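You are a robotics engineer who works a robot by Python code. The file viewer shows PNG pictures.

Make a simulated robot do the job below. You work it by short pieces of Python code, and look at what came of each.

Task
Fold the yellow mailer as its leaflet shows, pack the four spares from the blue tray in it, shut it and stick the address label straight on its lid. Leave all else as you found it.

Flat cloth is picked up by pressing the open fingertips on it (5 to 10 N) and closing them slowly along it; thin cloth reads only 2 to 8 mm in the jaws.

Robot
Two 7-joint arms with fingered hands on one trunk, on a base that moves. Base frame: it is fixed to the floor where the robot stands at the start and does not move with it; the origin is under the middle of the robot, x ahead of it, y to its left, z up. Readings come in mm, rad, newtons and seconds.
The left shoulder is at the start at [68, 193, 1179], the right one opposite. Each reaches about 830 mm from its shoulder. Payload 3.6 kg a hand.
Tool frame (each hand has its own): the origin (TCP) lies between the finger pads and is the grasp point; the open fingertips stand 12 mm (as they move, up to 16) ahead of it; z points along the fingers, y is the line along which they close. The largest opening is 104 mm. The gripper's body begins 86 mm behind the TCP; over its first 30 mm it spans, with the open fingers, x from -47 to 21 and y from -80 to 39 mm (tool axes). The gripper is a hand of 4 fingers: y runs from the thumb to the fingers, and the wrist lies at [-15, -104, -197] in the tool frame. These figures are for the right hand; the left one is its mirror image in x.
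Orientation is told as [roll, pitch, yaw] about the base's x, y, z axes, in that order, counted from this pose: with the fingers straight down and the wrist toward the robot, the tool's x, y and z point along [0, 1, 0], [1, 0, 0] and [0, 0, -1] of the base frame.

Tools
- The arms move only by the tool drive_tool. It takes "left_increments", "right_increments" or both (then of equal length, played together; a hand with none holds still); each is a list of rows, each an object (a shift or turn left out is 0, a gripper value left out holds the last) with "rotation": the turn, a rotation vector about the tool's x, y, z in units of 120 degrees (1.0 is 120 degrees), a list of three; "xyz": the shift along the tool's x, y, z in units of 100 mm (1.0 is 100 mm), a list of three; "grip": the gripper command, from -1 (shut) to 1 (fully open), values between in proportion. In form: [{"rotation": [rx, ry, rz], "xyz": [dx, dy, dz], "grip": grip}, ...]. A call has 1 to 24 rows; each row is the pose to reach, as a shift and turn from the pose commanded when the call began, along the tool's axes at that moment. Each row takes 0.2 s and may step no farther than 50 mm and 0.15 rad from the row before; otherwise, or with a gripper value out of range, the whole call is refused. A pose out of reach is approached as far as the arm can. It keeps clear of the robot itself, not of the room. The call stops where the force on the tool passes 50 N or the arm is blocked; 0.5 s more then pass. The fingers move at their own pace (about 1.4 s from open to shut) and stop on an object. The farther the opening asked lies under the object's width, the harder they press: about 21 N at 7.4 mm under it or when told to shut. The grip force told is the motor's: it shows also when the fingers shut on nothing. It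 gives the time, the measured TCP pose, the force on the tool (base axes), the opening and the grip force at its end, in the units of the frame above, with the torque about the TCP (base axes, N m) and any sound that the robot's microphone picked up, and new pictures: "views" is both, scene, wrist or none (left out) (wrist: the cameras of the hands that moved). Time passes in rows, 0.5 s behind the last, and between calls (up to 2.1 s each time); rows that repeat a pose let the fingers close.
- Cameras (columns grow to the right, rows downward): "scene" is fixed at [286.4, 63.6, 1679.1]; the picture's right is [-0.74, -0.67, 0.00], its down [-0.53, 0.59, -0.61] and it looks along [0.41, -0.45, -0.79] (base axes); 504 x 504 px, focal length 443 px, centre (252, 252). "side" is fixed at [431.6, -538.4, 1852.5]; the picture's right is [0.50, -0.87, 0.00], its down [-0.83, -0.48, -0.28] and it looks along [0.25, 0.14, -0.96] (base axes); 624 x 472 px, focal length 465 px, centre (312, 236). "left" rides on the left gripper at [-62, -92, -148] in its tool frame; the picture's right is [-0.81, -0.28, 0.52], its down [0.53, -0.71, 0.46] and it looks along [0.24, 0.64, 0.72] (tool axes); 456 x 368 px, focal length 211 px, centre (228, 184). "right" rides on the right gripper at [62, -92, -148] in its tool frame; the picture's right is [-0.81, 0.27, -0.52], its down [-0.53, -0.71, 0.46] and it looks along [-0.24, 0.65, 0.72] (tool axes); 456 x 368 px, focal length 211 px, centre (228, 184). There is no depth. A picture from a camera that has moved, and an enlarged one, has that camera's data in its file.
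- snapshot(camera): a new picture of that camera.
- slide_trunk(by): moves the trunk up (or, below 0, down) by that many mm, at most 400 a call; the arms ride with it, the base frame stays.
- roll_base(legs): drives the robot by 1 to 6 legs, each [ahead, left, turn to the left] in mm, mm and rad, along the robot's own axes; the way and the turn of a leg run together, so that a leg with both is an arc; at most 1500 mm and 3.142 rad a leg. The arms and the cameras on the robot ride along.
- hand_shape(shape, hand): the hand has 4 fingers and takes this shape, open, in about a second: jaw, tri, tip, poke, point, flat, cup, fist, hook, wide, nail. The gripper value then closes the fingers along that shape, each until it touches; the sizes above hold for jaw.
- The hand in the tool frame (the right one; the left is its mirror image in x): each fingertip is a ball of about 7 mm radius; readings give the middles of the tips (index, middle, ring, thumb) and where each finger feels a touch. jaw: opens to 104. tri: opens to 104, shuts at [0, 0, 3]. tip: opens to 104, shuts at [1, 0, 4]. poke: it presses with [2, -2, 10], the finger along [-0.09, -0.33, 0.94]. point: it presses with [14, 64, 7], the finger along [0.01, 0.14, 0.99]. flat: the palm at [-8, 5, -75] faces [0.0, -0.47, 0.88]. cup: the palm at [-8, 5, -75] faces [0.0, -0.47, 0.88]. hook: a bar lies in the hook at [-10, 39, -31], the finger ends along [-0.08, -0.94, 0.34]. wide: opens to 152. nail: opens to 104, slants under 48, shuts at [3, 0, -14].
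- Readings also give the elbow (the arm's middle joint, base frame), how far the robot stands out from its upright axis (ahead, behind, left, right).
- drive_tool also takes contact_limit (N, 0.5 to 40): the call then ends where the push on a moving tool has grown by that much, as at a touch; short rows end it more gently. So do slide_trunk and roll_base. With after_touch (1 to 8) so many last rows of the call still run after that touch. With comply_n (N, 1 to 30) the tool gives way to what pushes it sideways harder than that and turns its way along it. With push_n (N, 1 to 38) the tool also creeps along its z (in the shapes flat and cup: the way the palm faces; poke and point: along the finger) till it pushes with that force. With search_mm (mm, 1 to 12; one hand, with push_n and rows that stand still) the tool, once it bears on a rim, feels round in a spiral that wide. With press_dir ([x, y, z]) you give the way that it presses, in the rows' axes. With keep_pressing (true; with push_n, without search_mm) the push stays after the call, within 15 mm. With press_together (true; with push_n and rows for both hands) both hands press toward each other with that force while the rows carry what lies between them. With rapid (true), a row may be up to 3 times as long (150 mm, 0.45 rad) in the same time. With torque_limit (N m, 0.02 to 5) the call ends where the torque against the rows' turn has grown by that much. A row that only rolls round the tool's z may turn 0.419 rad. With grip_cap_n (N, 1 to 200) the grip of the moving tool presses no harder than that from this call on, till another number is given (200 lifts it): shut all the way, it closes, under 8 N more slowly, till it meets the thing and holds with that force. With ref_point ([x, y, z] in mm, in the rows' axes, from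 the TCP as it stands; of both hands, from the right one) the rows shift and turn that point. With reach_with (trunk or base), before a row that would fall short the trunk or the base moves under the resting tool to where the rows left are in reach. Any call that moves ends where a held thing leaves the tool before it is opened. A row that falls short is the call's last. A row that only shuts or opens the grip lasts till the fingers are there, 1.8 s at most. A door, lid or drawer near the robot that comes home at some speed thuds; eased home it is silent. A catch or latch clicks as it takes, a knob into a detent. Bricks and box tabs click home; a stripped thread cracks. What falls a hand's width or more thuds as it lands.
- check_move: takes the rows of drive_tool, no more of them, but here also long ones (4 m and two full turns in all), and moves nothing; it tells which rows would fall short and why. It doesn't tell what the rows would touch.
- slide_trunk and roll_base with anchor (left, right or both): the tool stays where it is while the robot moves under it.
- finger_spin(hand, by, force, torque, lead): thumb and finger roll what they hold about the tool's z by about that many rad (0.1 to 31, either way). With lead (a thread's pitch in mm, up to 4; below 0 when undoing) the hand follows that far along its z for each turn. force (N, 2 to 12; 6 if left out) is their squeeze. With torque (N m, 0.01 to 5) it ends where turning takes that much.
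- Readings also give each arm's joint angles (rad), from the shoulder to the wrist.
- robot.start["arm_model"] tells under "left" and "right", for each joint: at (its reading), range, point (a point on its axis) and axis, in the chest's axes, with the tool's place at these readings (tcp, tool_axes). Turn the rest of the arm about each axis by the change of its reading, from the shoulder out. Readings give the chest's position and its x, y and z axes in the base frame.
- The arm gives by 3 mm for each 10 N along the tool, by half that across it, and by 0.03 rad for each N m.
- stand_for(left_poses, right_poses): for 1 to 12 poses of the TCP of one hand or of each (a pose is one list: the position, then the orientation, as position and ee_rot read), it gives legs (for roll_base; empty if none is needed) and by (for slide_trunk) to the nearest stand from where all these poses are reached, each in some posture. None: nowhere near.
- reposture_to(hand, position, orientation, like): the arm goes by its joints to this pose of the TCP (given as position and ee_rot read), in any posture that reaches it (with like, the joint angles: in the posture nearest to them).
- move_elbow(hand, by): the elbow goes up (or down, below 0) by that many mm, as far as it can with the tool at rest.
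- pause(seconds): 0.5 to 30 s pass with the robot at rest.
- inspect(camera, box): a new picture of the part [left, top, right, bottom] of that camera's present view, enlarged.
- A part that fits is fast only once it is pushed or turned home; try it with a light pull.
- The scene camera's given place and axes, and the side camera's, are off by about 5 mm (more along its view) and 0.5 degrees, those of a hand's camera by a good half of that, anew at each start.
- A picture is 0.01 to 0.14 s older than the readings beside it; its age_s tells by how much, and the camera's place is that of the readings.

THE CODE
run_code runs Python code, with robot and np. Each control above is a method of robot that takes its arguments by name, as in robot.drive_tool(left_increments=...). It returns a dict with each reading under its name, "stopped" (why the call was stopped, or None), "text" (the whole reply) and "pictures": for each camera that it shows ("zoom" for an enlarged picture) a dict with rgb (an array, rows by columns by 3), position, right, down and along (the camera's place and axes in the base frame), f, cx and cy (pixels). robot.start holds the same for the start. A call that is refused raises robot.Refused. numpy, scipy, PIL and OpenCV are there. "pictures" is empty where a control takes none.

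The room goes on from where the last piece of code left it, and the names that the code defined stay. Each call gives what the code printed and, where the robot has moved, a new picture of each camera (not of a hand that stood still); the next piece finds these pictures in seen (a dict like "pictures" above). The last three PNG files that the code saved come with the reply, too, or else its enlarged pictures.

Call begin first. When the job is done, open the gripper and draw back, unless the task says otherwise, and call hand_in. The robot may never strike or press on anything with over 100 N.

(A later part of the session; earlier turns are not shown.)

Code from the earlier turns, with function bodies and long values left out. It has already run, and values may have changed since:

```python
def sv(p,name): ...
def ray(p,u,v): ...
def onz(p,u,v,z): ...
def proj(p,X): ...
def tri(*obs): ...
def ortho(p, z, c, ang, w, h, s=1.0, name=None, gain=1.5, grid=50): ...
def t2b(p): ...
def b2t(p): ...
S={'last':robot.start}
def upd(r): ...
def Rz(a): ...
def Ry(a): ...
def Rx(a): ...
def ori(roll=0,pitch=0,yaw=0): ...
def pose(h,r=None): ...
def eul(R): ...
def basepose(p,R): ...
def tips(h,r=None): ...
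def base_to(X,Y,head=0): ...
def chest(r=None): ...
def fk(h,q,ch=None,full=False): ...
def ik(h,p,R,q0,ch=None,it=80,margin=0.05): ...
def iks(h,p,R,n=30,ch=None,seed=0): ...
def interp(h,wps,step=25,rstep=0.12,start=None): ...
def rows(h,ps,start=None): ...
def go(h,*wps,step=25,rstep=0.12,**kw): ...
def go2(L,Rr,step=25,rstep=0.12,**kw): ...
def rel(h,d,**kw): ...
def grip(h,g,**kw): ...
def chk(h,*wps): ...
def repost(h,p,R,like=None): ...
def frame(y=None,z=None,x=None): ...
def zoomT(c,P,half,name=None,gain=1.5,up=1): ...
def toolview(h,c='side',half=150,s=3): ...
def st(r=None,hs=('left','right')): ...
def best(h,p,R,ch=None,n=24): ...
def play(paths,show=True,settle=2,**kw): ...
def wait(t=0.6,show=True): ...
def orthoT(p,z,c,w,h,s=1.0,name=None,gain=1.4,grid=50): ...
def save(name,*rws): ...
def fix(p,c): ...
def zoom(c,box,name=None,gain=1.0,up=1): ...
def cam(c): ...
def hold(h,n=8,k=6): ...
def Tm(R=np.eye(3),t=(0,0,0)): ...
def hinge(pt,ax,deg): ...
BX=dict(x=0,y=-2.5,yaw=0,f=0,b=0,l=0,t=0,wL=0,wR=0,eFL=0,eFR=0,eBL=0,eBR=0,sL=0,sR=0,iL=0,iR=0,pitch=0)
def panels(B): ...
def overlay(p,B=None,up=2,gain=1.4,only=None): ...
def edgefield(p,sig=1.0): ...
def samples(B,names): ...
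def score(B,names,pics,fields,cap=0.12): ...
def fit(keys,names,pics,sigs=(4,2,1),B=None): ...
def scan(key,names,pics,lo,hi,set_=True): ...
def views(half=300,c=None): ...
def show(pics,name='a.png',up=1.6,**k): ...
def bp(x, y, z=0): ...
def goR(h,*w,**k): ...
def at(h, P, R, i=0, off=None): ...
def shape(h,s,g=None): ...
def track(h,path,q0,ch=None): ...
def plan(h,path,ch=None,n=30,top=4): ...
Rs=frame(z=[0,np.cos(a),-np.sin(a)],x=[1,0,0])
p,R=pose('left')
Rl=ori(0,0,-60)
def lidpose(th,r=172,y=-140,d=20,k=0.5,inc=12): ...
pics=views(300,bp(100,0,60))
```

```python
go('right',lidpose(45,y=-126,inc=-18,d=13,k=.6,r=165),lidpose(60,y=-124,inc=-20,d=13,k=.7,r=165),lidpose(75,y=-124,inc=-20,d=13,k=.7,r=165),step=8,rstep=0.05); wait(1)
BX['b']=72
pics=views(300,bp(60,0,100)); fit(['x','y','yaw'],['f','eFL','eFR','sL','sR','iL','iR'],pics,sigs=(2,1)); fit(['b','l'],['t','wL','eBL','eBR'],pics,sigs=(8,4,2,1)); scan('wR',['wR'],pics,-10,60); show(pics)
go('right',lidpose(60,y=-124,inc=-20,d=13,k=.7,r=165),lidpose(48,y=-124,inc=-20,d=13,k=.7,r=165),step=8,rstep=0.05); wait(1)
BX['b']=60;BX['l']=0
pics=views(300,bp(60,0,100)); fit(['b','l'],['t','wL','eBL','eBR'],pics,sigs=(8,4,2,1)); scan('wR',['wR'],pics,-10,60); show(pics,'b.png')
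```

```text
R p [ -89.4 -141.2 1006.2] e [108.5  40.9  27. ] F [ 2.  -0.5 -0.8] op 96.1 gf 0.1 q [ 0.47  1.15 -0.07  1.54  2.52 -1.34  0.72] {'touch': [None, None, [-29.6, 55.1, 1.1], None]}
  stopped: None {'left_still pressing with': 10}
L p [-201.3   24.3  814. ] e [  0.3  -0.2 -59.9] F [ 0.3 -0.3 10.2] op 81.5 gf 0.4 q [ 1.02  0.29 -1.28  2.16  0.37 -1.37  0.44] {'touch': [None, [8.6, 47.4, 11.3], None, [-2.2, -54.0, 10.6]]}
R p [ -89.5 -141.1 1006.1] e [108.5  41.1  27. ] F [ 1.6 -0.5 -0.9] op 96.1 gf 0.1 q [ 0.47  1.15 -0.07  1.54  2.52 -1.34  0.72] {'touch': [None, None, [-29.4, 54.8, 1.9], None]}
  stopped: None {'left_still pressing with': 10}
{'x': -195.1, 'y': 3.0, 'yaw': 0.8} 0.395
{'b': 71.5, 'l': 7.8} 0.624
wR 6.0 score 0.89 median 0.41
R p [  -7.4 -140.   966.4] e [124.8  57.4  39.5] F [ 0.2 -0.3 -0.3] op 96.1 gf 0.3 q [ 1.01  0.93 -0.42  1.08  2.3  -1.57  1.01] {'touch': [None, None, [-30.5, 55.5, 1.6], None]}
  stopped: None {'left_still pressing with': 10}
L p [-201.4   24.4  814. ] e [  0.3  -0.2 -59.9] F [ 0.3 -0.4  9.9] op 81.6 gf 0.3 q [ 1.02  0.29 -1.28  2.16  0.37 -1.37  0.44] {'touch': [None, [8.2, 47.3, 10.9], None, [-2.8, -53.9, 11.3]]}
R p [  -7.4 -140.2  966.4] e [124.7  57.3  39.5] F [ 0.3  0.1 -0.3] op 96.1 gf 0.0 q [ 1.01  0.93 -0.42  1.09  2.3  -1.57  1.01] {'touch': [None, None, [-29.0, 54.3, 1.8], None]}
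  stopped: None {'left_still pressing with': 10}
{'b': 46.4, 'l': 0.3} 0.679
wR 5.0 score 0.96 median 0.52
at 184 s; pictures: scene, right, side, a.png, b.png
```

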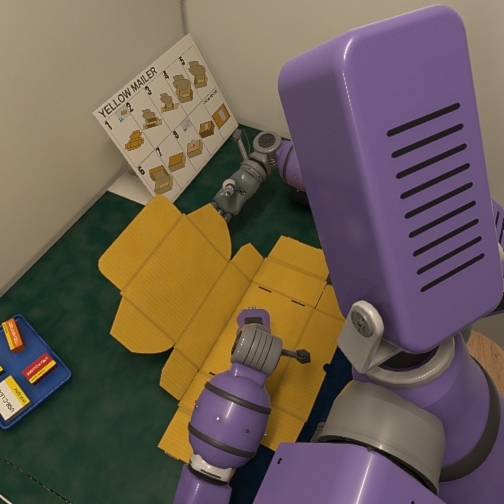

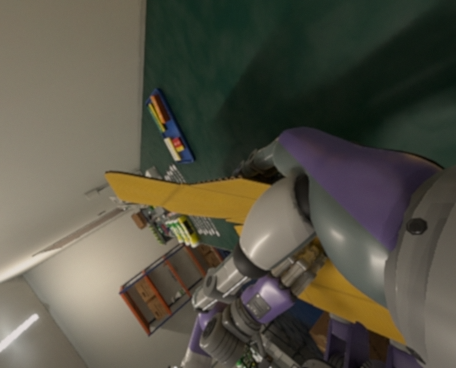

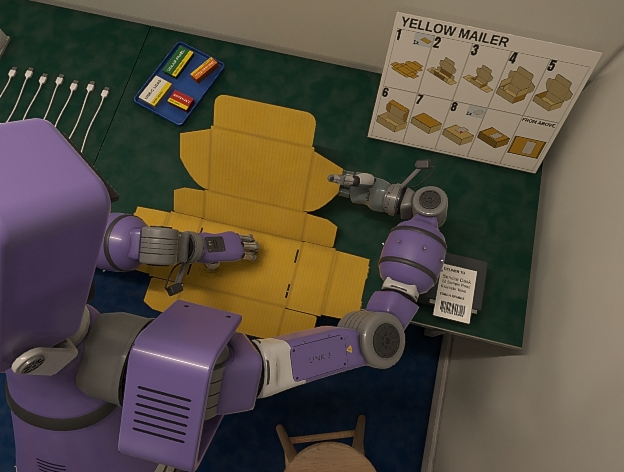

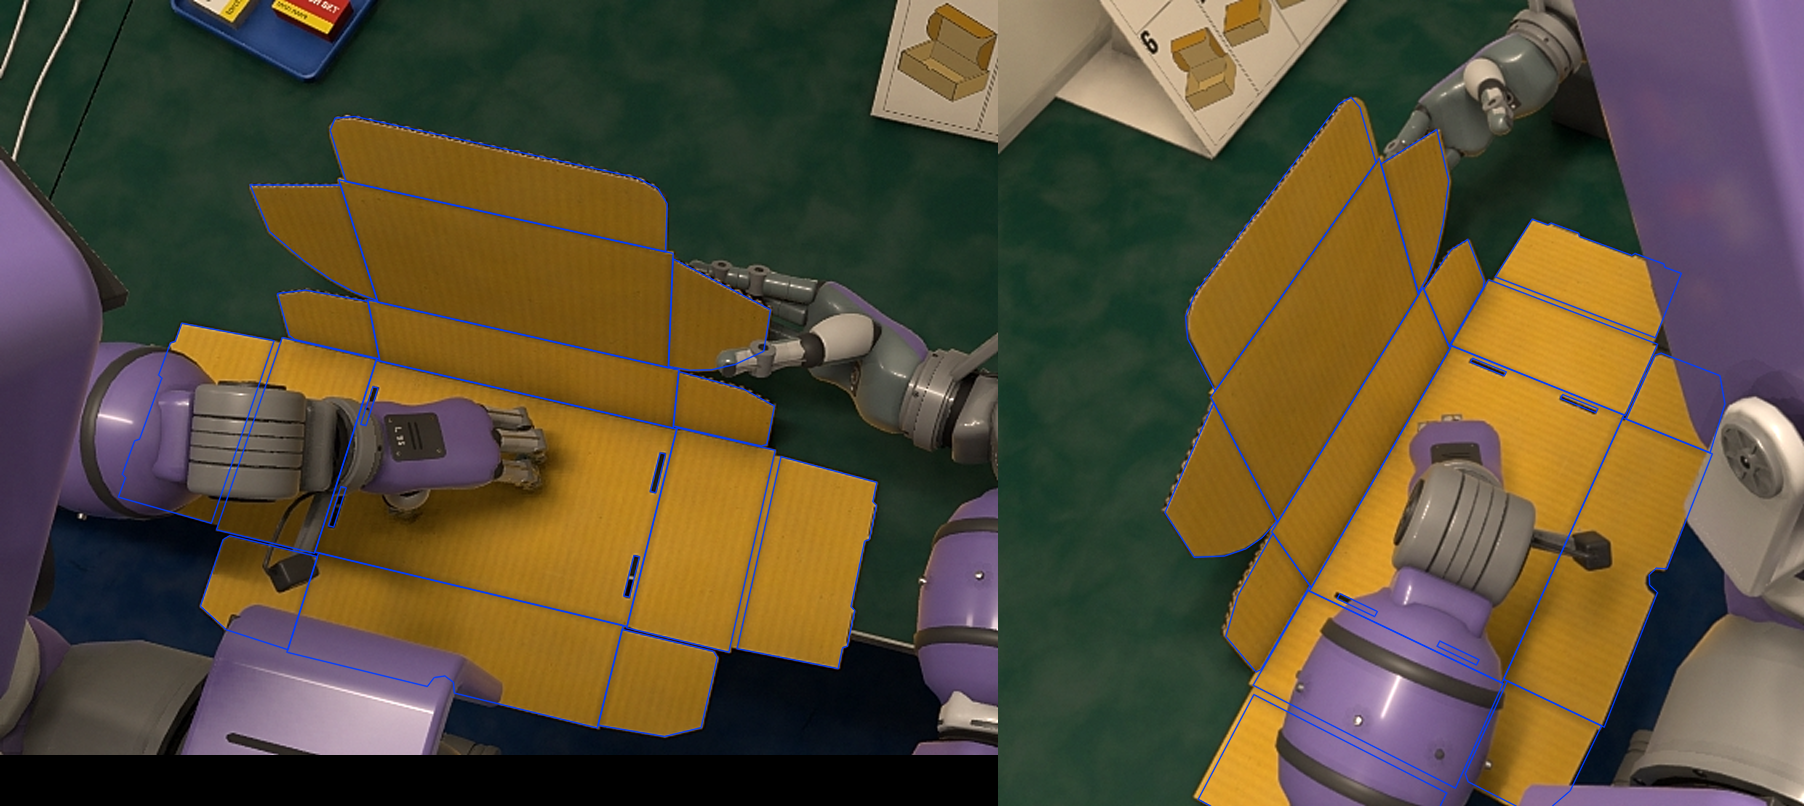

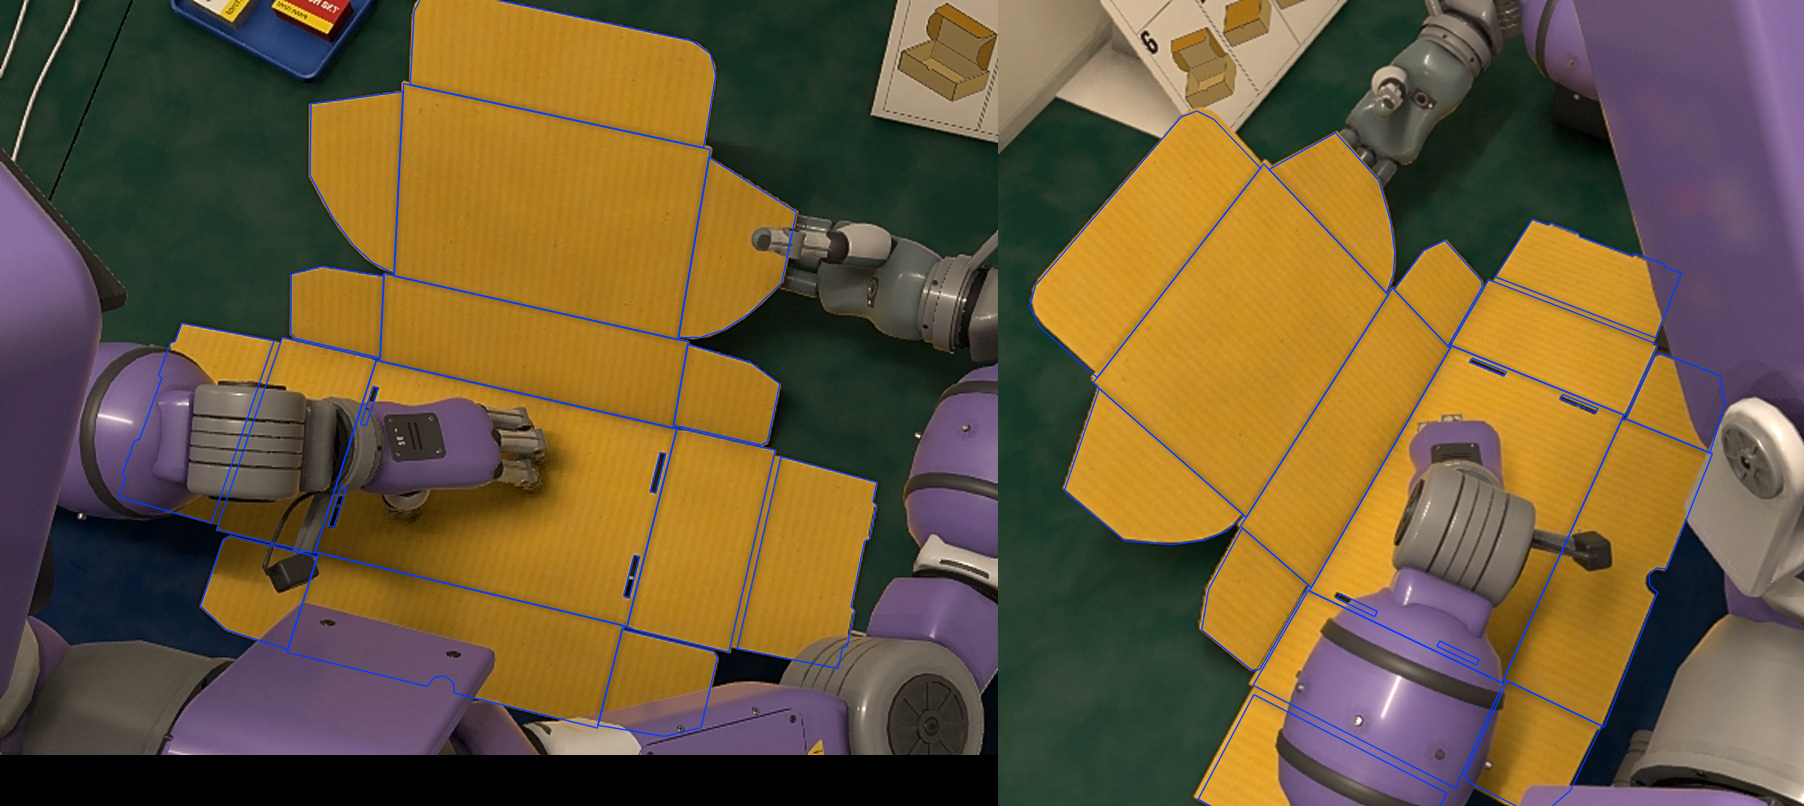

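```python
p,R=pose('left'); goR('left',(p+[-20,0,50],R))
x,y,hd=S['last']['robot x, y, heading']
r=upd(robot.roll_base(legs=[[-75,10,0]],anchor='right')); st(); print(b2t(r['robot x, y, heading'][:2]+[0]))
shape('left','flat',1); print(S['last']['left_fingertips'])
Rf=ori(0,-8,-35)
best('left',at('left',bp(45,-20,8),Rf,1)[0],Rf)
go('left',at('left',bp(45,-20,40),Rf,1),at('left',bp(45,-20,14),Rf,1))
go('left',at('left',bp(45,-20,-5),Rf,1),step=3,contact_limit=3); print(tips('left'))
def hold(h,n=8,k=6):
    p,R=pose(h)
    r=upd(robot.drive_tool(**{h+'_increments':[{}]*k},push_n=n,press_dir=[float(a) for a in R.T@[0,0,-1]],keep_pressing=True)); st(r,[h]); return r
hold('left',8,12); print(tips('left'))
pics=views(300,bp(60,0,100)); fit(['x','y','yaw'],['f','eFL','eFR','sL','sR','iL','iR'],pics,sigs=(2,1)); fit(['b','l'],['t','wL','eBL','eBR'],pics,sigs=(4,2,1)); show(pics)
```

```text
L p [-207.7   28.2  825.4] e [  0.3   0.1 -60. ] F [-0.4  0.3 -0.4] op 83.8 gf 0.1 q [ 1.02  0.28 -1.28  2.2   0.38 -1.43  0.45] 
  stopped: stopped in row 3 (left hand): the held thing left the tool; the commanded pose is now the measured one 
L p [-222.    22.9  865.8] e [  0.3  -0.1 -60.1] F [-0.  -0.1  0.1] op 83.8 gf 0.1 q [ 1.05  0.23 -1.25  2.3   0.4  -1.58  0.49] 
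L p [-283.3   32.6  864.2] e [  0.1  -0.1 -60. ] F [-0.1  0.  -0.1] op 83.8 gf 0.0 q [ 1.05  0.23 -1.25  2.3   0.41 -1.58  0.49] 
R p [  -5.4 -140.3  966.4] e [124.7  57.3  39.5] F [ 0.4  0.2 -0.1] op 96.1 gf 0.1 q [ 1.41  0.7  -0.55  0.48  2.12 -1.78  0.86] 
  stopped: None {'cut short': 'leg 1'}
[-570.02  149.11    0.  ]
[[-11.9, 95.9, -23.6], [10.7, 106.8, -19.3], [32.8, 96.4, -23.4], [-40.8, 55.9, -46.5]]
   left [-240.4    33.99  776.52] q6 -1 0.42 [ 0.47  0.12 -0.99  2.09 -0.23 -1.26  0.39] [-484.88  354.88  867.57]
L p [-239.4   33.1  782.4] e [ -0.   -8.  -35.3] F [-0.1 -0.5  0.1] op 0.0 gf 0.1 q [ 0.83  0.27 -1.31  2.1  -0.12 -1.35  0.8 ] 
L p [-240.6   32.1  771.8] e [  0.3  -8.7 -34.7] F [-0.2  0.9  1.3] op 0.0 gf 0.2 q [ 0.81  0.27 -1.32  2.08 -0.16 -1.31  0.81] {'touch': [None, [10.8, 107.1, -16.3], None, None]}
  stopped: stopped in row 6 (left hand): the force on the tool changed by as much as was asked; the commanded pose now lies on the row's line, as far along as the tool got 
[[-172.42  -29.76  809.5 ]
 [-149.46  -18.52  808.68]
 [-145.2     6.25  809.91]
 [-222.94  -29.81  826.3 ]]
L p [-239.9   32.3  769.6] e [  0.2 -10.  -34.8] F [-0.4  0.2  6.2] op 0.0 gf 0.0 q [ 0.8   0.28 -1.32  2.07 -0.2  -1.27  0.82] {'touch': [None, [9.8, 105.8, -15.7], None, None]}
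  stopped: None {'left_still pressing with': 8}
[[-172.44  -28.85  810.72]
 [-151.65  -17.6   808.6 ]
 [-145.3     6.85  809.87]
 [-223.42  -28.78  825.36]]
{'x': -198.0, 'y': 3.6, 'yaw': -0.5} 0.372
{'b': 44.5, 'l': 0.4} 0.664
at 198 s; pictures: scene, left, side, a.png
```

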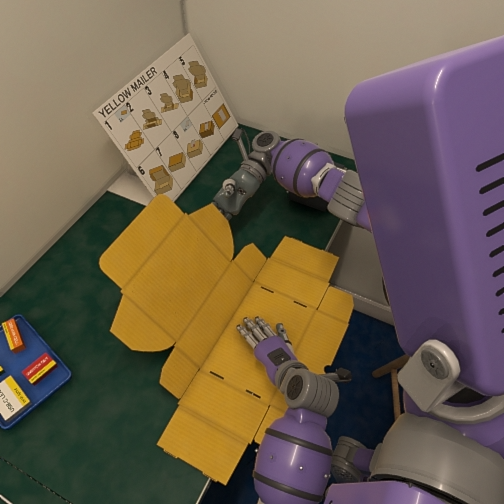

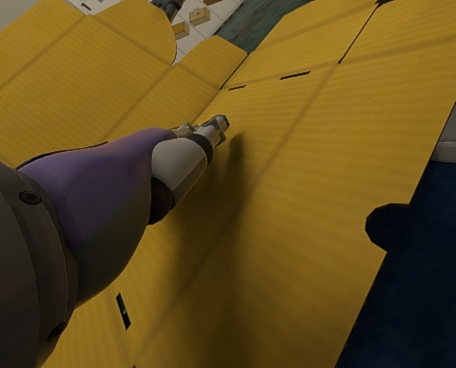

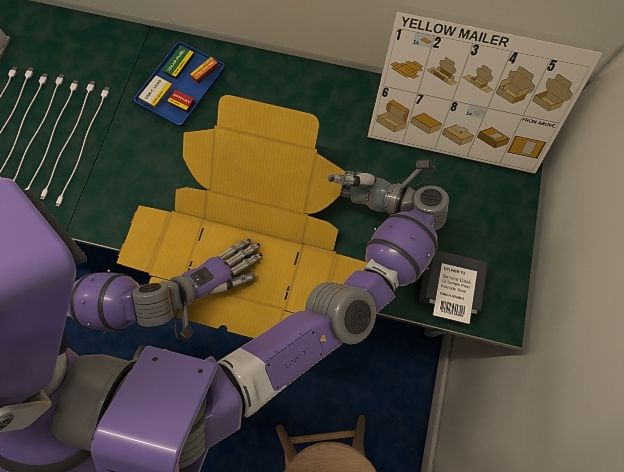

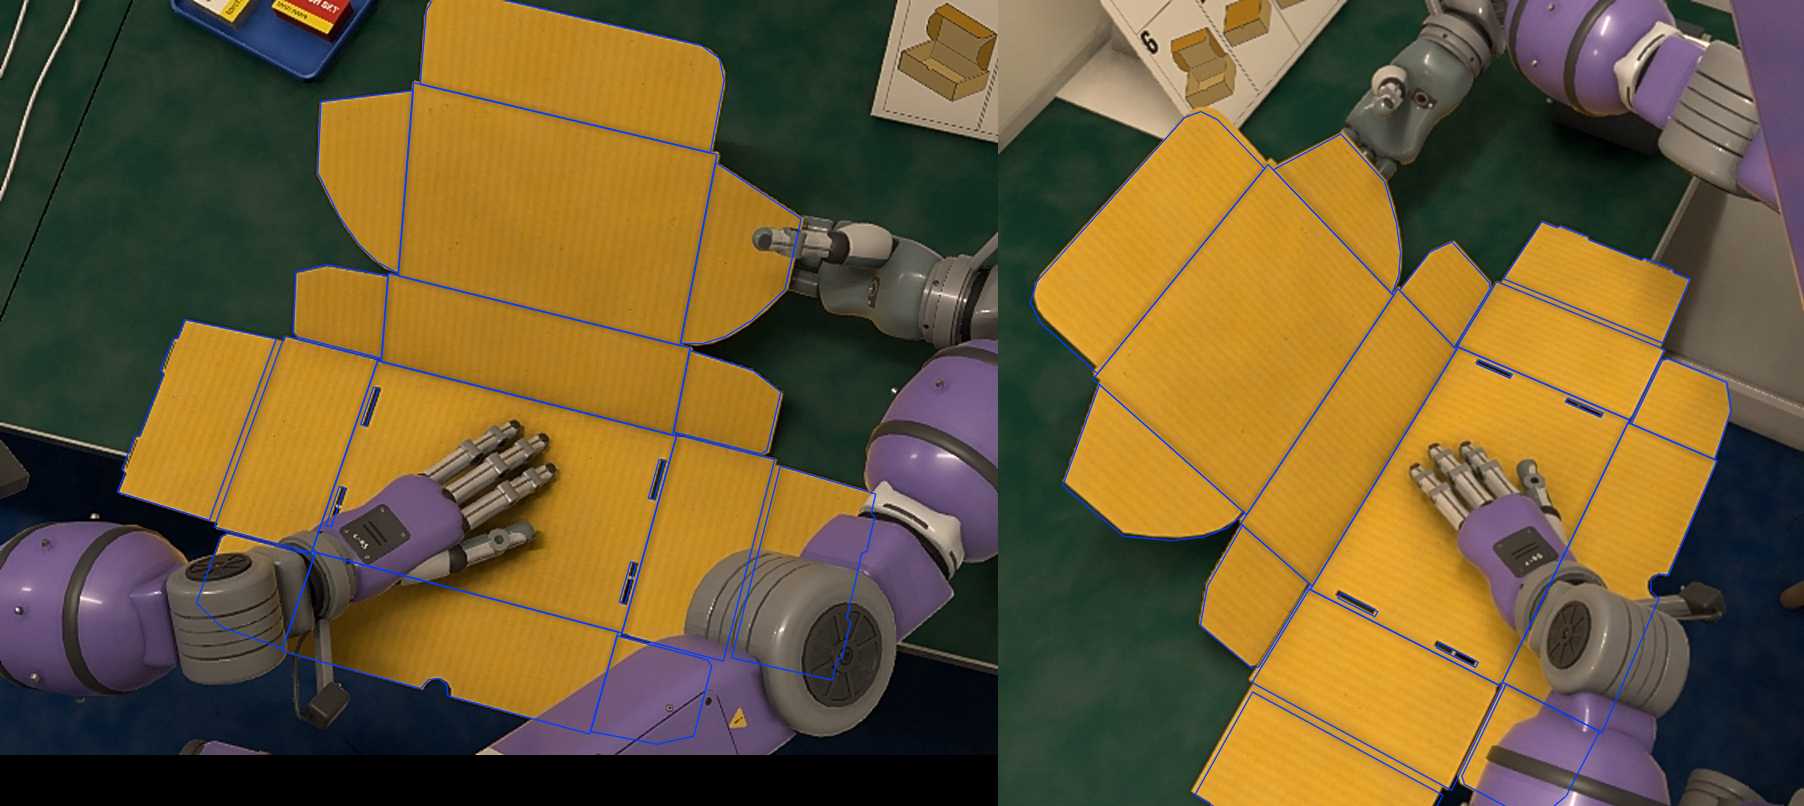

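```python
LP=lambda t:lidpose(t,y=-122,inc=-20,d=13,k=.7,r=165)
print(chk('right',*[LP(t) for t in range(55,131,10)]))
go('right',*[LP(t) for t in (55,65,75,85,95,105,115)],step=10,rstep=0.06); wait(1)
def fitbase(pics): fit(['x','y','yaw'],['f','eFL','eFR','sL','sR','iL','iR'],pics,sigs=(2,1))
BX['b']=111;BX['l']=8
pics=views(300,bp(20,0,100)); fitbase(pics); fit(['b','l'],['t','wL','eBL','eBR'],pics,sigs=(4,2,1)); show(pics)
go('right',*[LP(t) for t in (105,95,85,75,68)],step=10,rstep=0.06); wait(1)
BX['b']=80;BX['l']=0
pics=views(300,bp(20,0,100)); fit(['b','l'],['t','wL','eBL','eBR'],pics,sigs=(8,4,2,1)); show(pics,'b.png')
```

```text
every row is in reach
right fingertips at the last pose, as now bent (base frame): [[595.0, -396.0, 961.0], [593.0, -396.0, 944.0], [593.0, -399.0, 927.0], [500.0, -466.0, 973.0]]
R p [-225.2 -141.2  983.6] e [95.6 15.5 20.6] F [ 1.2 -0.   0.2] op 96.1 gf 0.1 q [ 0.09  0.94  0.35  1.66  2.48 -1.41  0.24] {'touch': [None, None, [-30.7, 56.2, 1.5], None]}
  stopped: None {'left_still pressing with': 8}
L p [-240.3   31.6  769.9] e [  0.2 -10.1 -34.7] F [ 0.7 -0.4  7.9] op 0.0 gf 0.0 q [ 0.8   0.28 -1.32  2.07 -0.2  -1.28  0.82] {'touch': [None, [11.1, 104.5, -15.1], None, None]}
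R p [-225.3 -141.3  983.8] e [95.6 15.5 20.6] F [ 1.3 -0.2  0.2] op 96.1 gf 0.2 q [ 0.09  0.94  0.35  1.66  2.48 -1.41  0.24] {'touch': [None, None, [-31.2, 55.6, 2.0], None]}
  stopped: None {'left_still pressing with': 8}
{'x': -197.7, 'y': 2.6, 'yaw': -0.5} 0.47
{'b': 112.3, 'l': 7.1} 0.476
R p [ -72.8 -143.8  995.8] e [112.2  45.3  29.8] F [ 0.3 -0.1  0.1] op 96.2 gf 0.1 q [ 0.99  0.94 -0.32  1.12  2.32 -1.56  0.84] 
  stopped: None {'left_still pressing with': 8}
L p [-239.9   30.9  771.3] e [  0.2 -10.  -34.7] F [ 0.4 -0.3  8.1] op 0.0 gf 0.1 q [ 0.8   0.28 -1.32  2.07 -0.19 -1.28  0.82] {'touch': [None, [11.4, 104.9, -15.4], None, None]}
R p [ -73.1 -143.7  995.9] e [112.   45.2  29.8] F [ 0.1 -0.3 -0.1] op 96.2 gf 0.0 q [ 0.98  0.94 -0.32  1.12  2.32 -1.56  0.84] 
  stopped: None {'left_still pressing with': 8}
{'b': 79.9, 'l': 0.2} 0.619
at 215 s; pictures: scene, right, side, a.png, b.png
```

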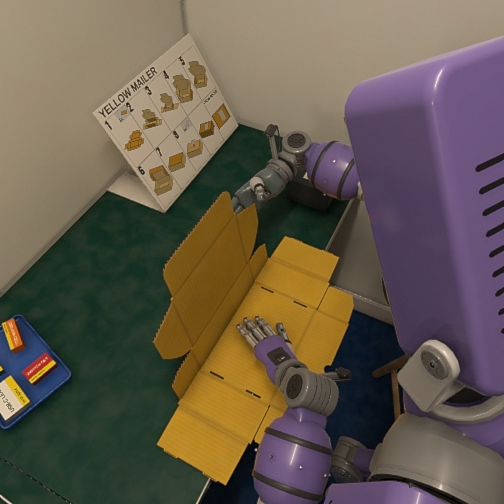

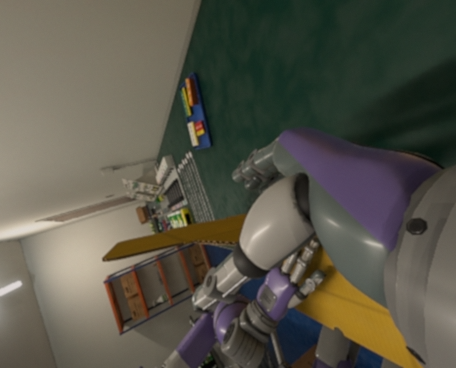

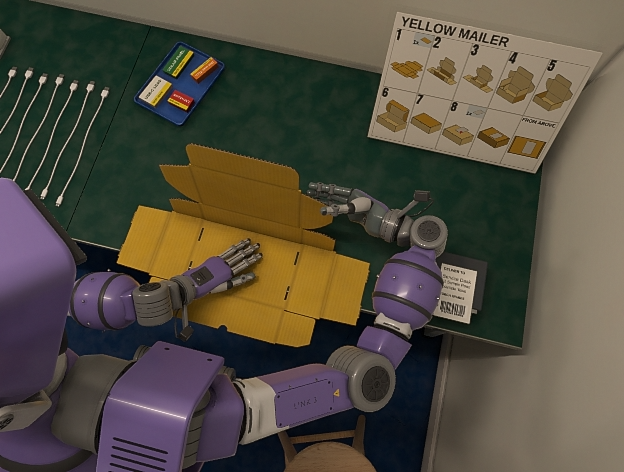

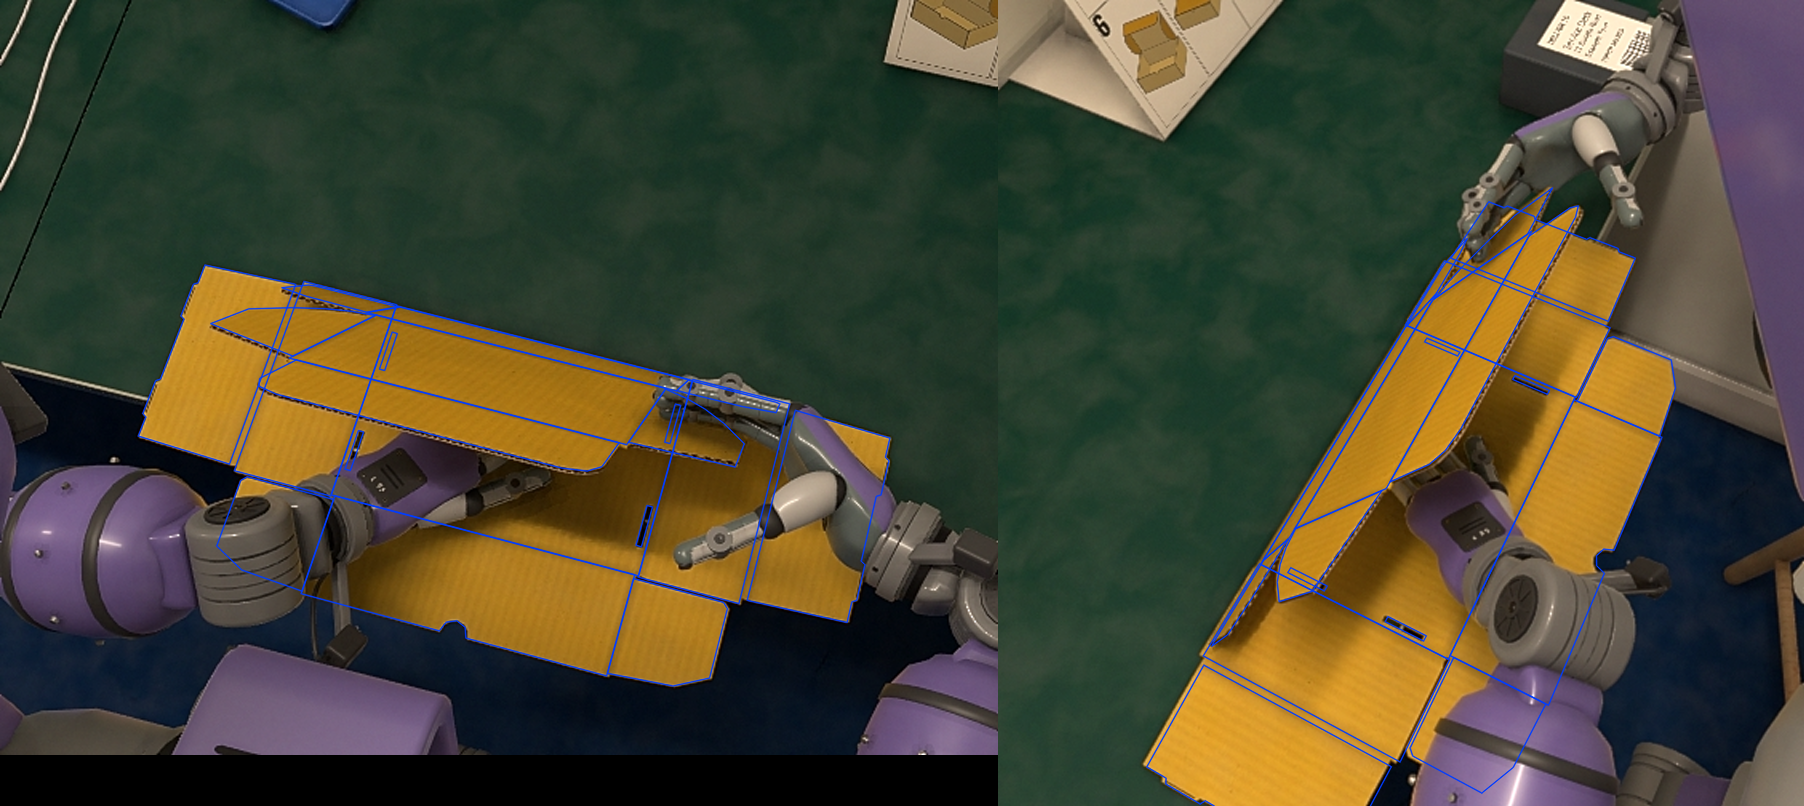

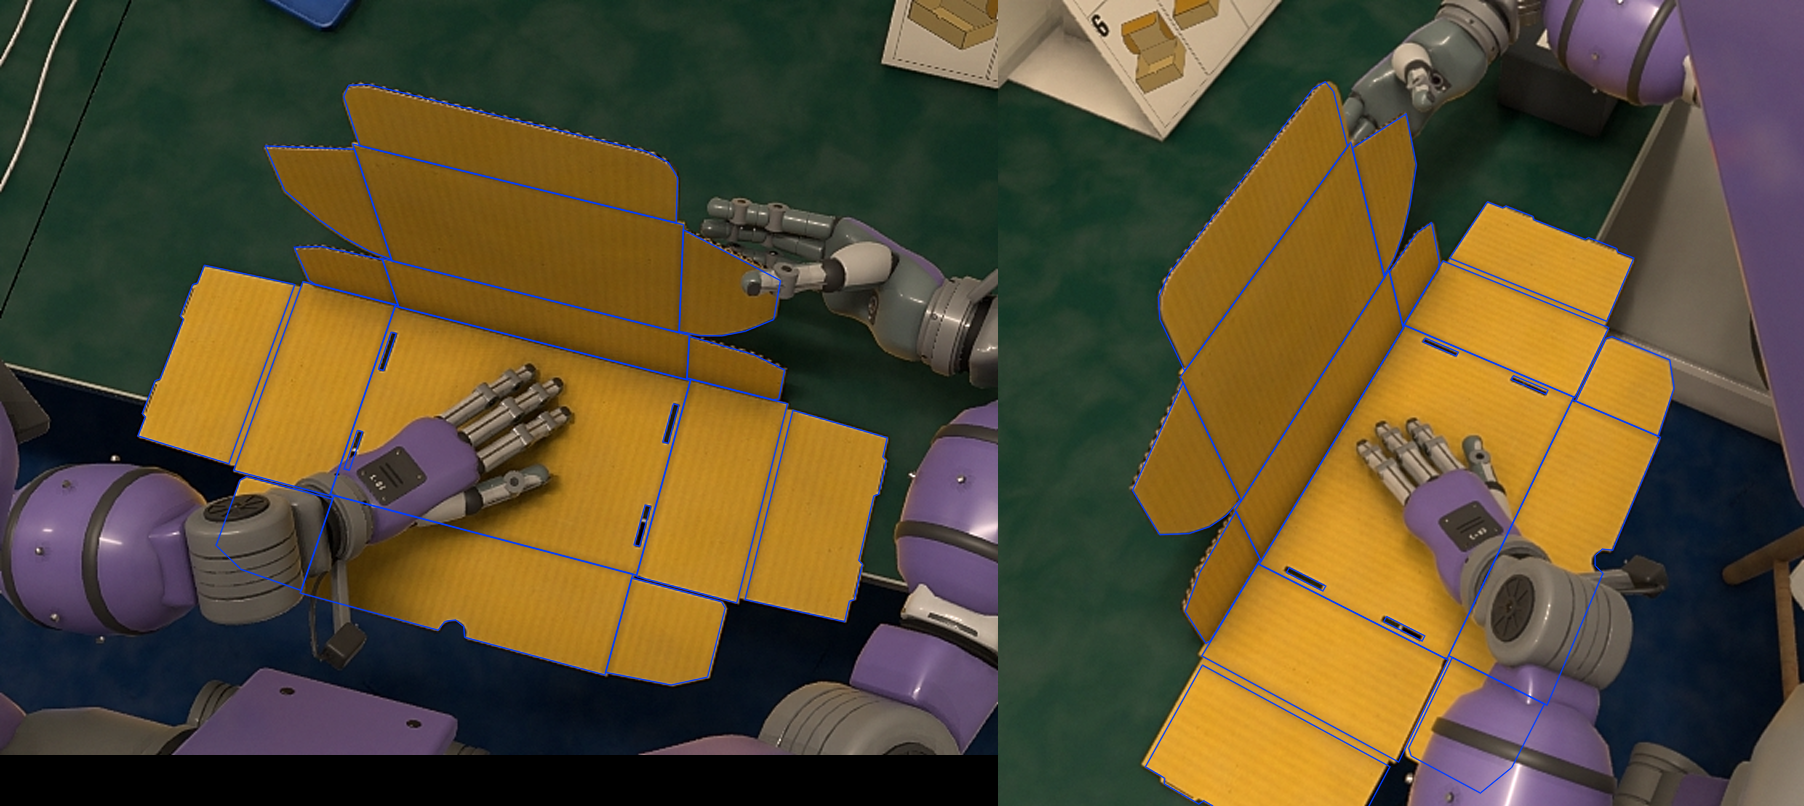

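```python
go('right',*[LP(t) for t in (80,90,100,110,120,126)],step=10,rstep=0.06); wait(1)
BX['b']=123;BX['l']=7
pics=views(300,bp(20,0,100)); fit(['b','l'],['t','wL','eBL','eBR'],pics,sigs=(4,2,1))
go('right',*[LP(t) for t in (115,105,95,85,78)],step=10,rstep=0.06); wait(1,False)
BX['b']=90;BX['l']=0
pics=views(300,bp(20,0,100)); fitbase(pics); fit(['b','l'],['t','wL','eBL','eBR'],pics,sigs=(4,2,1))
wait(10,False)
pics=views(300,bp(20,0,100)); fit(['b','l'],['t','wL','eBL','eBR'],pics,sigs=(2,1)); show(pics,'b.png')
```

```text
R p [-255.  -140.   962.2] e [93.   8.4 20.1] F [ 0.9 -0.7  0.9] op 96.2 gf 0.2 q [ 0.02  0.83  0.42  1.67  2.43 -1.48  0.09] {'touch': [None, None, [-31.3, 55.8, 3.0], None]}
  stopped: None {'left_still pressing with': 8}
L p [-240.1   32.2  770.3] e [  0.2  -9.9 -34.8] F [ 0.5 -0.6  8. ] op 0.0 gf 0.0 q [ 0.8   0.28 -1.32  2.07 -0.19 -1.28  0.82] {'touch': [None, [10.7, 105.0, -15.2], None, None]}
R p [-255.  -139.7  962.3] e [93.   8.4 20.3] F [1.2 0.1 0.5] op 96.2 gf 0.1 q [ 0.02  0.83  0.42  1.67  2.43 -1.48  0.09] {'touch': [None, None, [-31.8, 56.1, 0.9], None]}
  stopped: None {'left_still pressing with': 8}
{'b': 124.1, 'l': 6.3} 0.498
R p [-105.4 -144.3 1004.1] e [107.   39.5  26. ] F [ 0.3 -0.1 -0.3] op 96.2 gf 0.1 q [ 0.78  1.01 -0.19  1.31  2.38 -1.47  0.75] 
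  stopped: None {'left_still pressing with': 8}
{'x': -197.7, 'y': 2.6, 'yaw': -0.5} 0.492
{'b': 94.6, 'l': 1.6} 0.427
{'b': 95.6, 'l': 0.2} 0.427
at 240 s; pictures: scene, right, side, b.png
```

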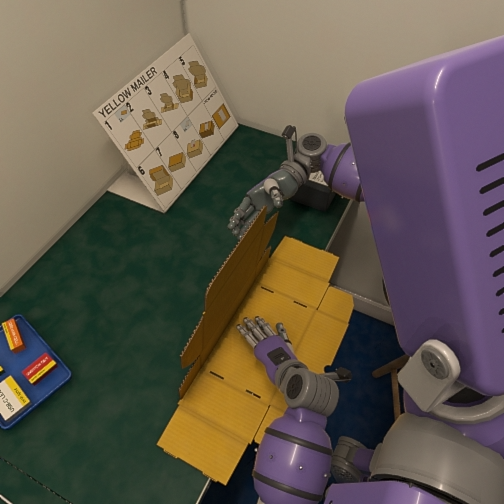

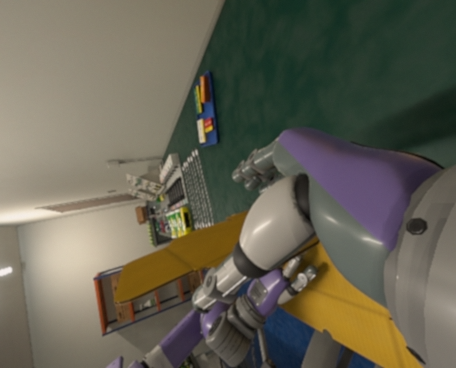

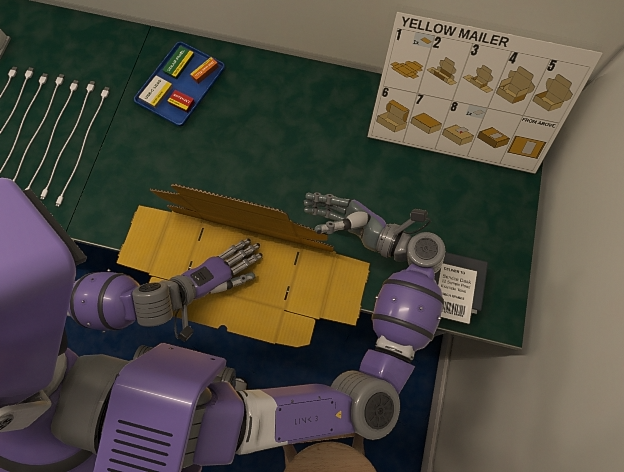

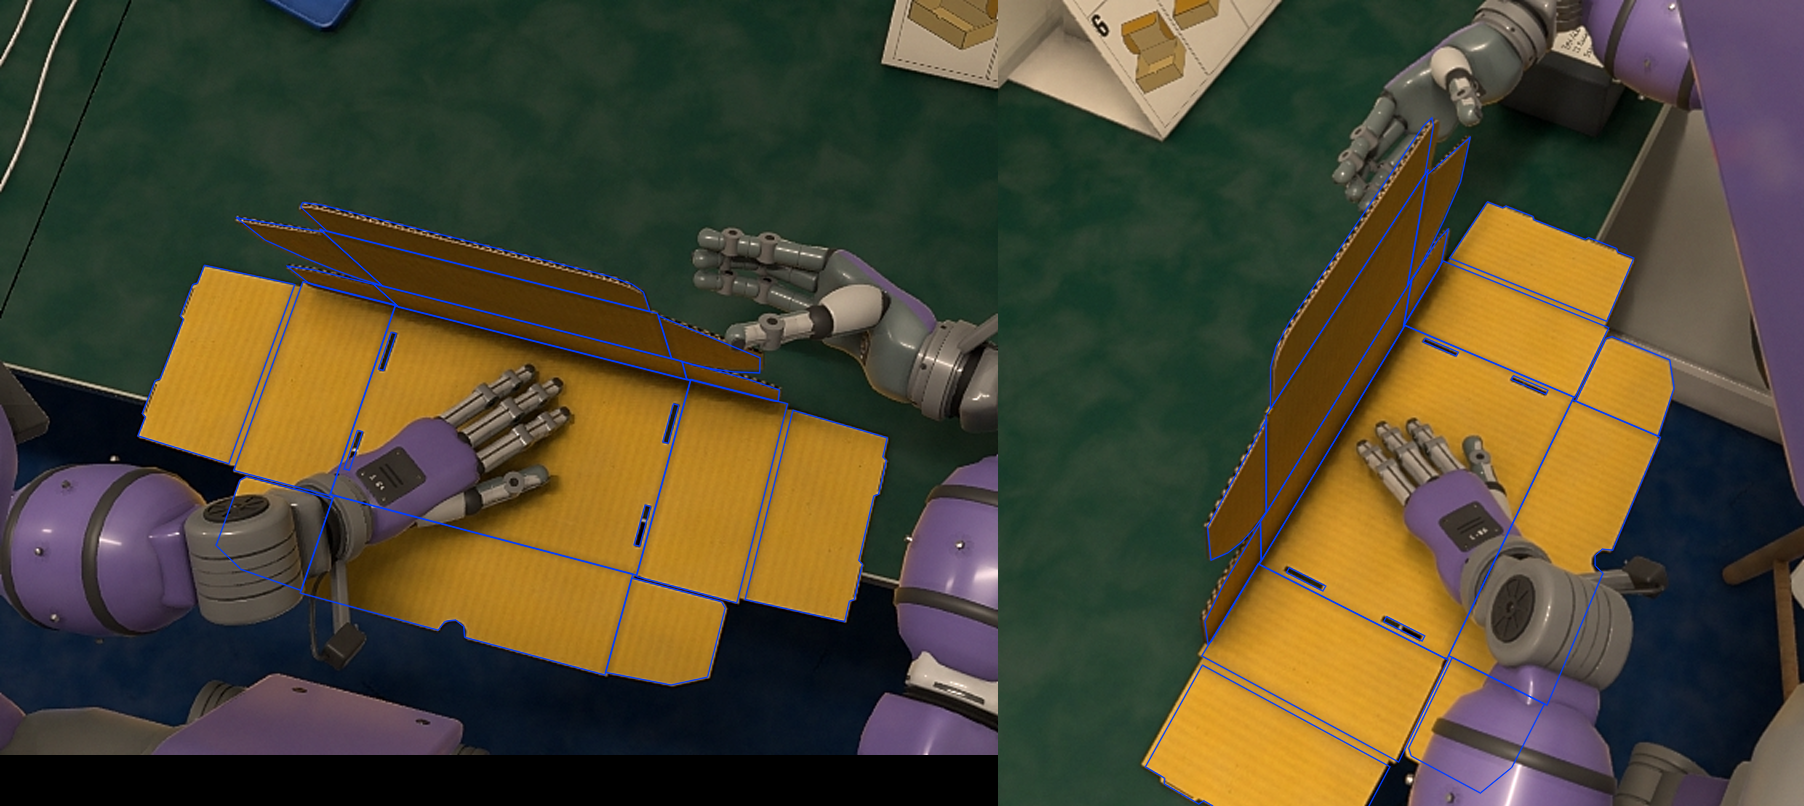

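```python
print(tips('right')-bp(0,0))
Rt=LP(90)[1]
def thumbpose(th,r=175,y=-112,d=-9):
    t=np.radians(th); P=bp(80+r*np.cos(t)+d*np.sin(t),y,r*np.sin(t)-d*np.cos(t))
    return at('right',P,Rt,3)
print(chk('right',*[thumbpose(t) for t in (102,90,80,70,60)]))
go('right',*[thumbpose(t) for t in (102,90,80,72)],step=8,rstep=0.06); wait(1)
BX['b']=75;BX['l']=-3
pics=views(300,bp(20,0,100)); fit(['b','l'],['t','wL','eBL','eBR'],pics,sigs=(4,2,1))
go('right',*[thumbpose(t) for t in (85,95,104)],step=8,rstep=0.06); wait(1,False)
BX['b']=90;BX['l']=0
pics=views(300,bp(20,0,100)); fit(['b','l'],['t','wL','eBL','eBR'],pics,sigs=(4,2,1)); scan('wR',['wR'],pics,-10,30); show(pics,'b.png')
```

```text
[[ 135.52 -124.25  169.69]
 [ 124.69 -122.74  156.15]
 [ 115.23 -126.23  142.87]
 [  50.03 -165.11  240.42]]
every row is in reach
right fingertips at the last pose, as now bent (base frame): [[829.0, -280.0, 902.0], [820.0, -282.0, 887.0], [814.0, -287.0, 872.0], [749.0, -346.0, 959.0]]
R p [-27.1 -93.5 941.6] e [103.3  31.8  23.7] F [-0.3 -0.5  0.2] op 97.4 gf 0.1 q [ 1.09  0.7  -0.35  0.89  2.18 -1.51  0.48] 
  stopped: None {'left_still pressing with': 8}
L p [-240.3   32.3  770. ] e [  0.1  -9.9 -34.8] F [-0.  -0.2  7.4] op 0.0 gf 0.0 q [ 0.8   0.28 -1.32  2.07 -0.19 -1.28  0.82] {'touch': [None, [10.9, 105.1, -14.6], None, None]}
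R p [-27.1 -93.5 941.5] e [103.3  31.8  23.7] F [ 0.1  0.1 -0.2] op 97.4 gf 0.0 q [ 1.09  0.7  -0.35  0.89  2.18 -1.51  0.48] 
  stopped: None {'left_still pressing with': 8}
{'b': 72.8, 'l': -2.2} 0.128
R p [-118.5  -89.4  936.5] e [103.1  31.8  23.7] F [0.5 0.5 0. ] op 97.4 gf 0.0 q [ 0.64  0.88 -0.18  1.39  2.32 -1.33  0.52] {'touch': [None, None, None, [-6.1, -70.3, 0.9]]}
  stopped: None {'left_still pressing with': 8}
{'b': 104.1, 'l': 3.3} 0.553
wR 9.0 score 0.7 median 0.59
at 253 s; pictures: scene, right, side, b.png
```

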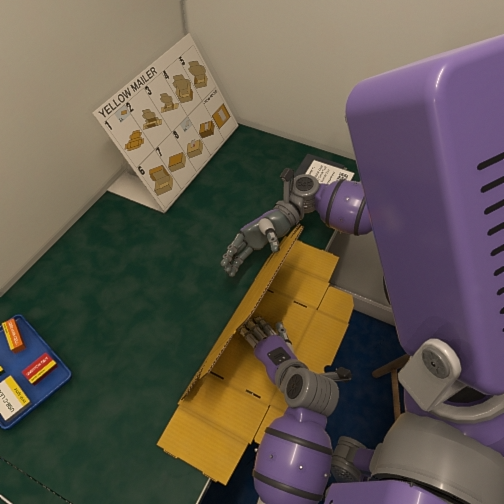

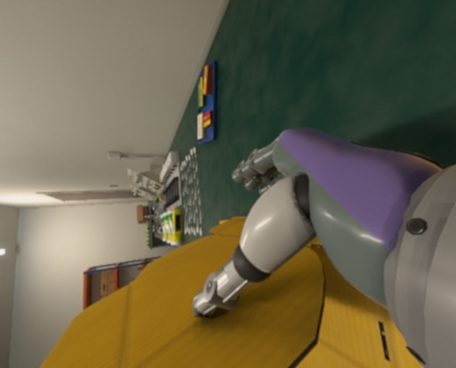

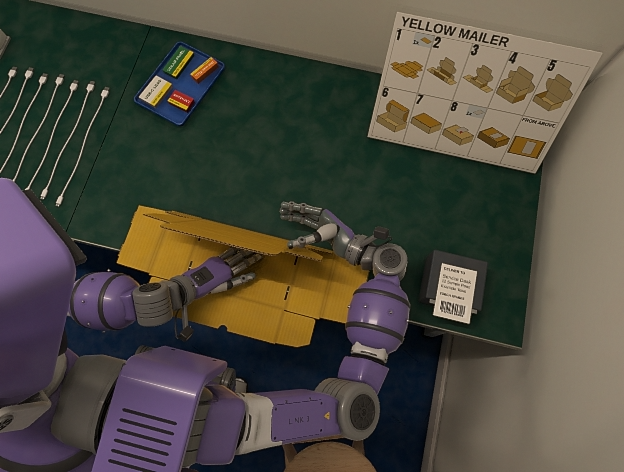

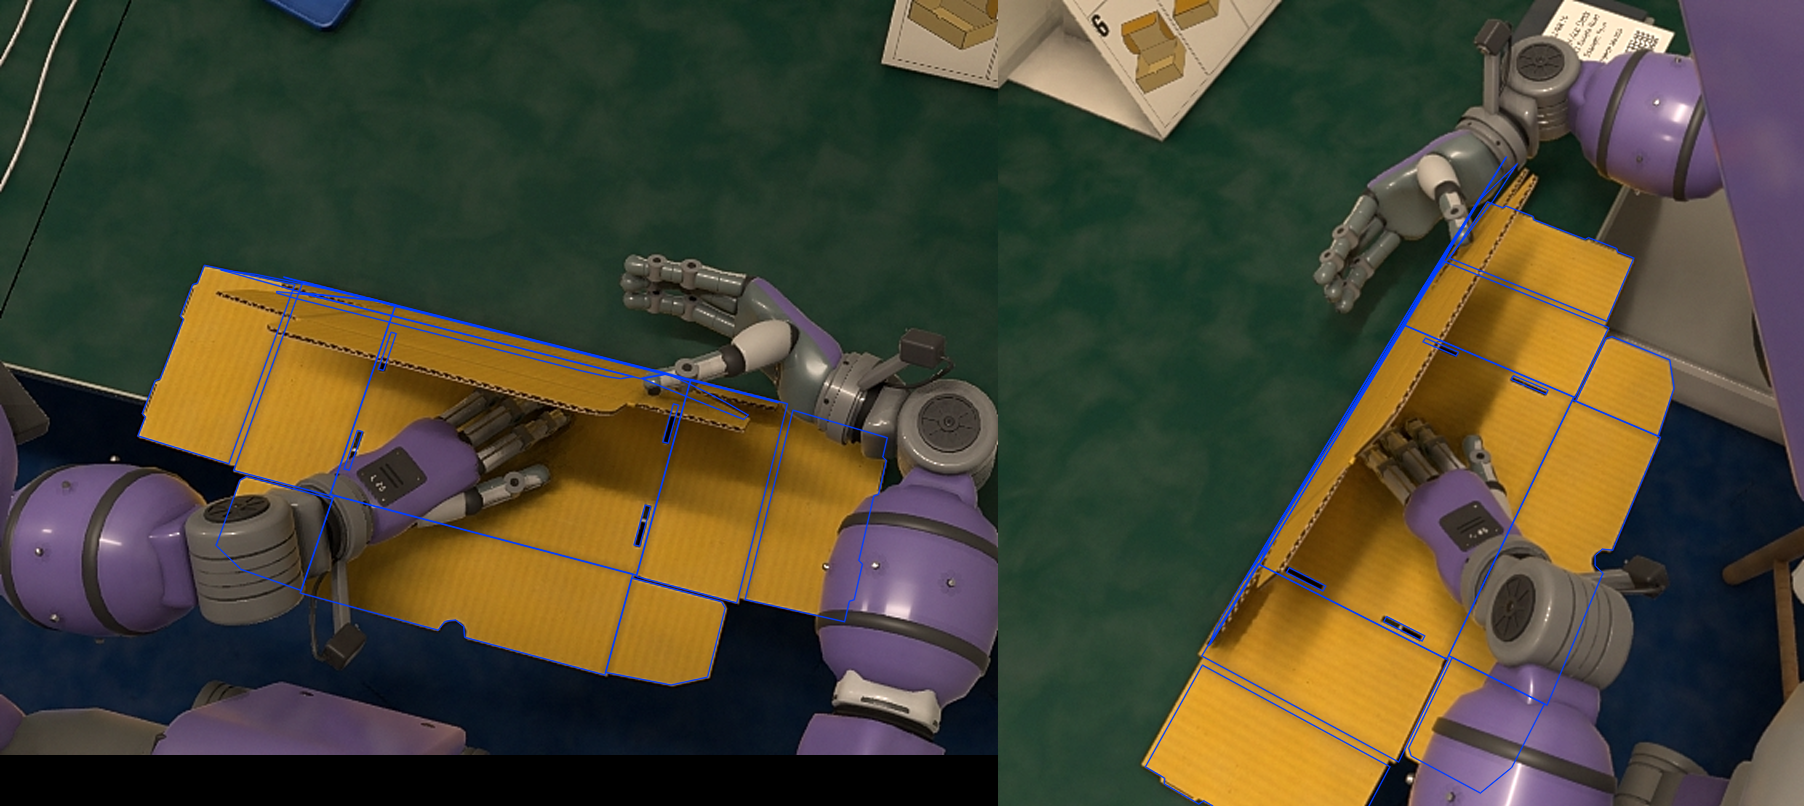

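```python
go('right',thumbpose(85),thumbpose(85,y=-225),step=12)
BX['b']=95;BX['l']=0
pics=views(300,bp(20,0,100)); fit(['b','l'],['t','wL','eBL','eBR'],pics,sigs=(2,1))
go('right',thumbpose(107,y=-225,r=180),thumbpose(107,y=-112,r=180),step=12); print(tips('right')-bp(0,0))
go('right',*[thumbpose(t,r=180) for t in (98,90,80,72)],step=8,rstep=0.06); wait(1)
BX['b']=75;BX['l']=-3
pics=views(300,bp(20,0,100)); fit(['b','l'],['t','wL','eBL','eBR'],pics,sigs=(4,2,1)); show(pics,'a.png')
go('right',*[thumbpose(t,r=180) for t in (85,95,104)],step=8,rstep=0.06); wait(1,False)
BX['b']=92;BX['l']=0
pics=views(300,bp(20,0,100)); fit(['b','l'],['t','wL','eBL','eBR'],pics,sigs=(4,2,1)); scan('wR',['wR'],pics,-10,30); show(pics,'b.png')
```

```text
R p [ -67.3 -199.3  946.3] e [102.8  31.7  23.7] F [-0.3 -0.3 -0.2] op 95.5 gf 0.1 q [ 1.22  0.79 -0.33  0.51  2.15 -1.82  0.3 ] 
  stopped: None {'left_still pressing with': 8}
{'b': 92.3, 'l': -0.6} 0.489
R p [-133.6  -94.   938.4] e [102.8  31.7  23.7] F [-0.1  0.1 -0.1] op 95.5 gf 0.0 q [ 0.58  0.93 -0.17  1.44  2.37 -1.31  0.5 ] 
  stopped: None {'left_still pressing with': 8}
[[ 111.52  -73.85  110.91]
 [ 102.8   -72.31   95.92]
 [  95.41  -75.76   81.37]
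 [  16.85 -115.95  167.71]]
R p [-23.  -89.2 946.6] e [102.9  31.6  23.8] F [-0.7 -0.4 -0.2] op 90.9 gf 0.1 q [ 1.11  0.71 -0.37  0.9   2.2  -1.49  0.49] {'touch': [None, None, None, [10.9, -16.8, -90.0]]}
  stopped: None {'left_still pressing with': 8}
L p [-240.    33.7  771.3] e [  0.1  -9.9 -34.7] F [-0.   0.1  7.4] op 0.0 gf 0.0 q [ 0.8   0.28 -1.32  2.08 -0.19 -1.29  0.82] {'touch': [None, [10.9, 104.8, -16.0], None, None]}
R p [-23.2 -89.3 946.7] e [102.9  31.6  23.8] F [-0.3 -0.2  0.1] op 91.1 gf 0.1 q [ 1.11  0.71 -0.37  0.9   2.2  -1.49  0.49] {'touch': [None, None, None, [9.7, -17.5, -89.9]]}
  stopped: None {'left_still pressing with': 8}
{'b': 53.9, 'l': -2.8} 0.607
R p [-128.6  -92.9  944.3] e [102.7  31.6  23. ] F [ 0.4 -0.4  0.1] op 95.0 gf 0.1 q [ 0.59  0.93 -0.17  1.45  2.37 -1.3   0.52] 
  stopped: None {'left_still pressing with': 8}
{'b': 83.8, 'l': -2.2} 0.564
wR 4.0 score 0.92 median 0.45
at 271 s; pictures: scene, right, side, a.png, b.png
```

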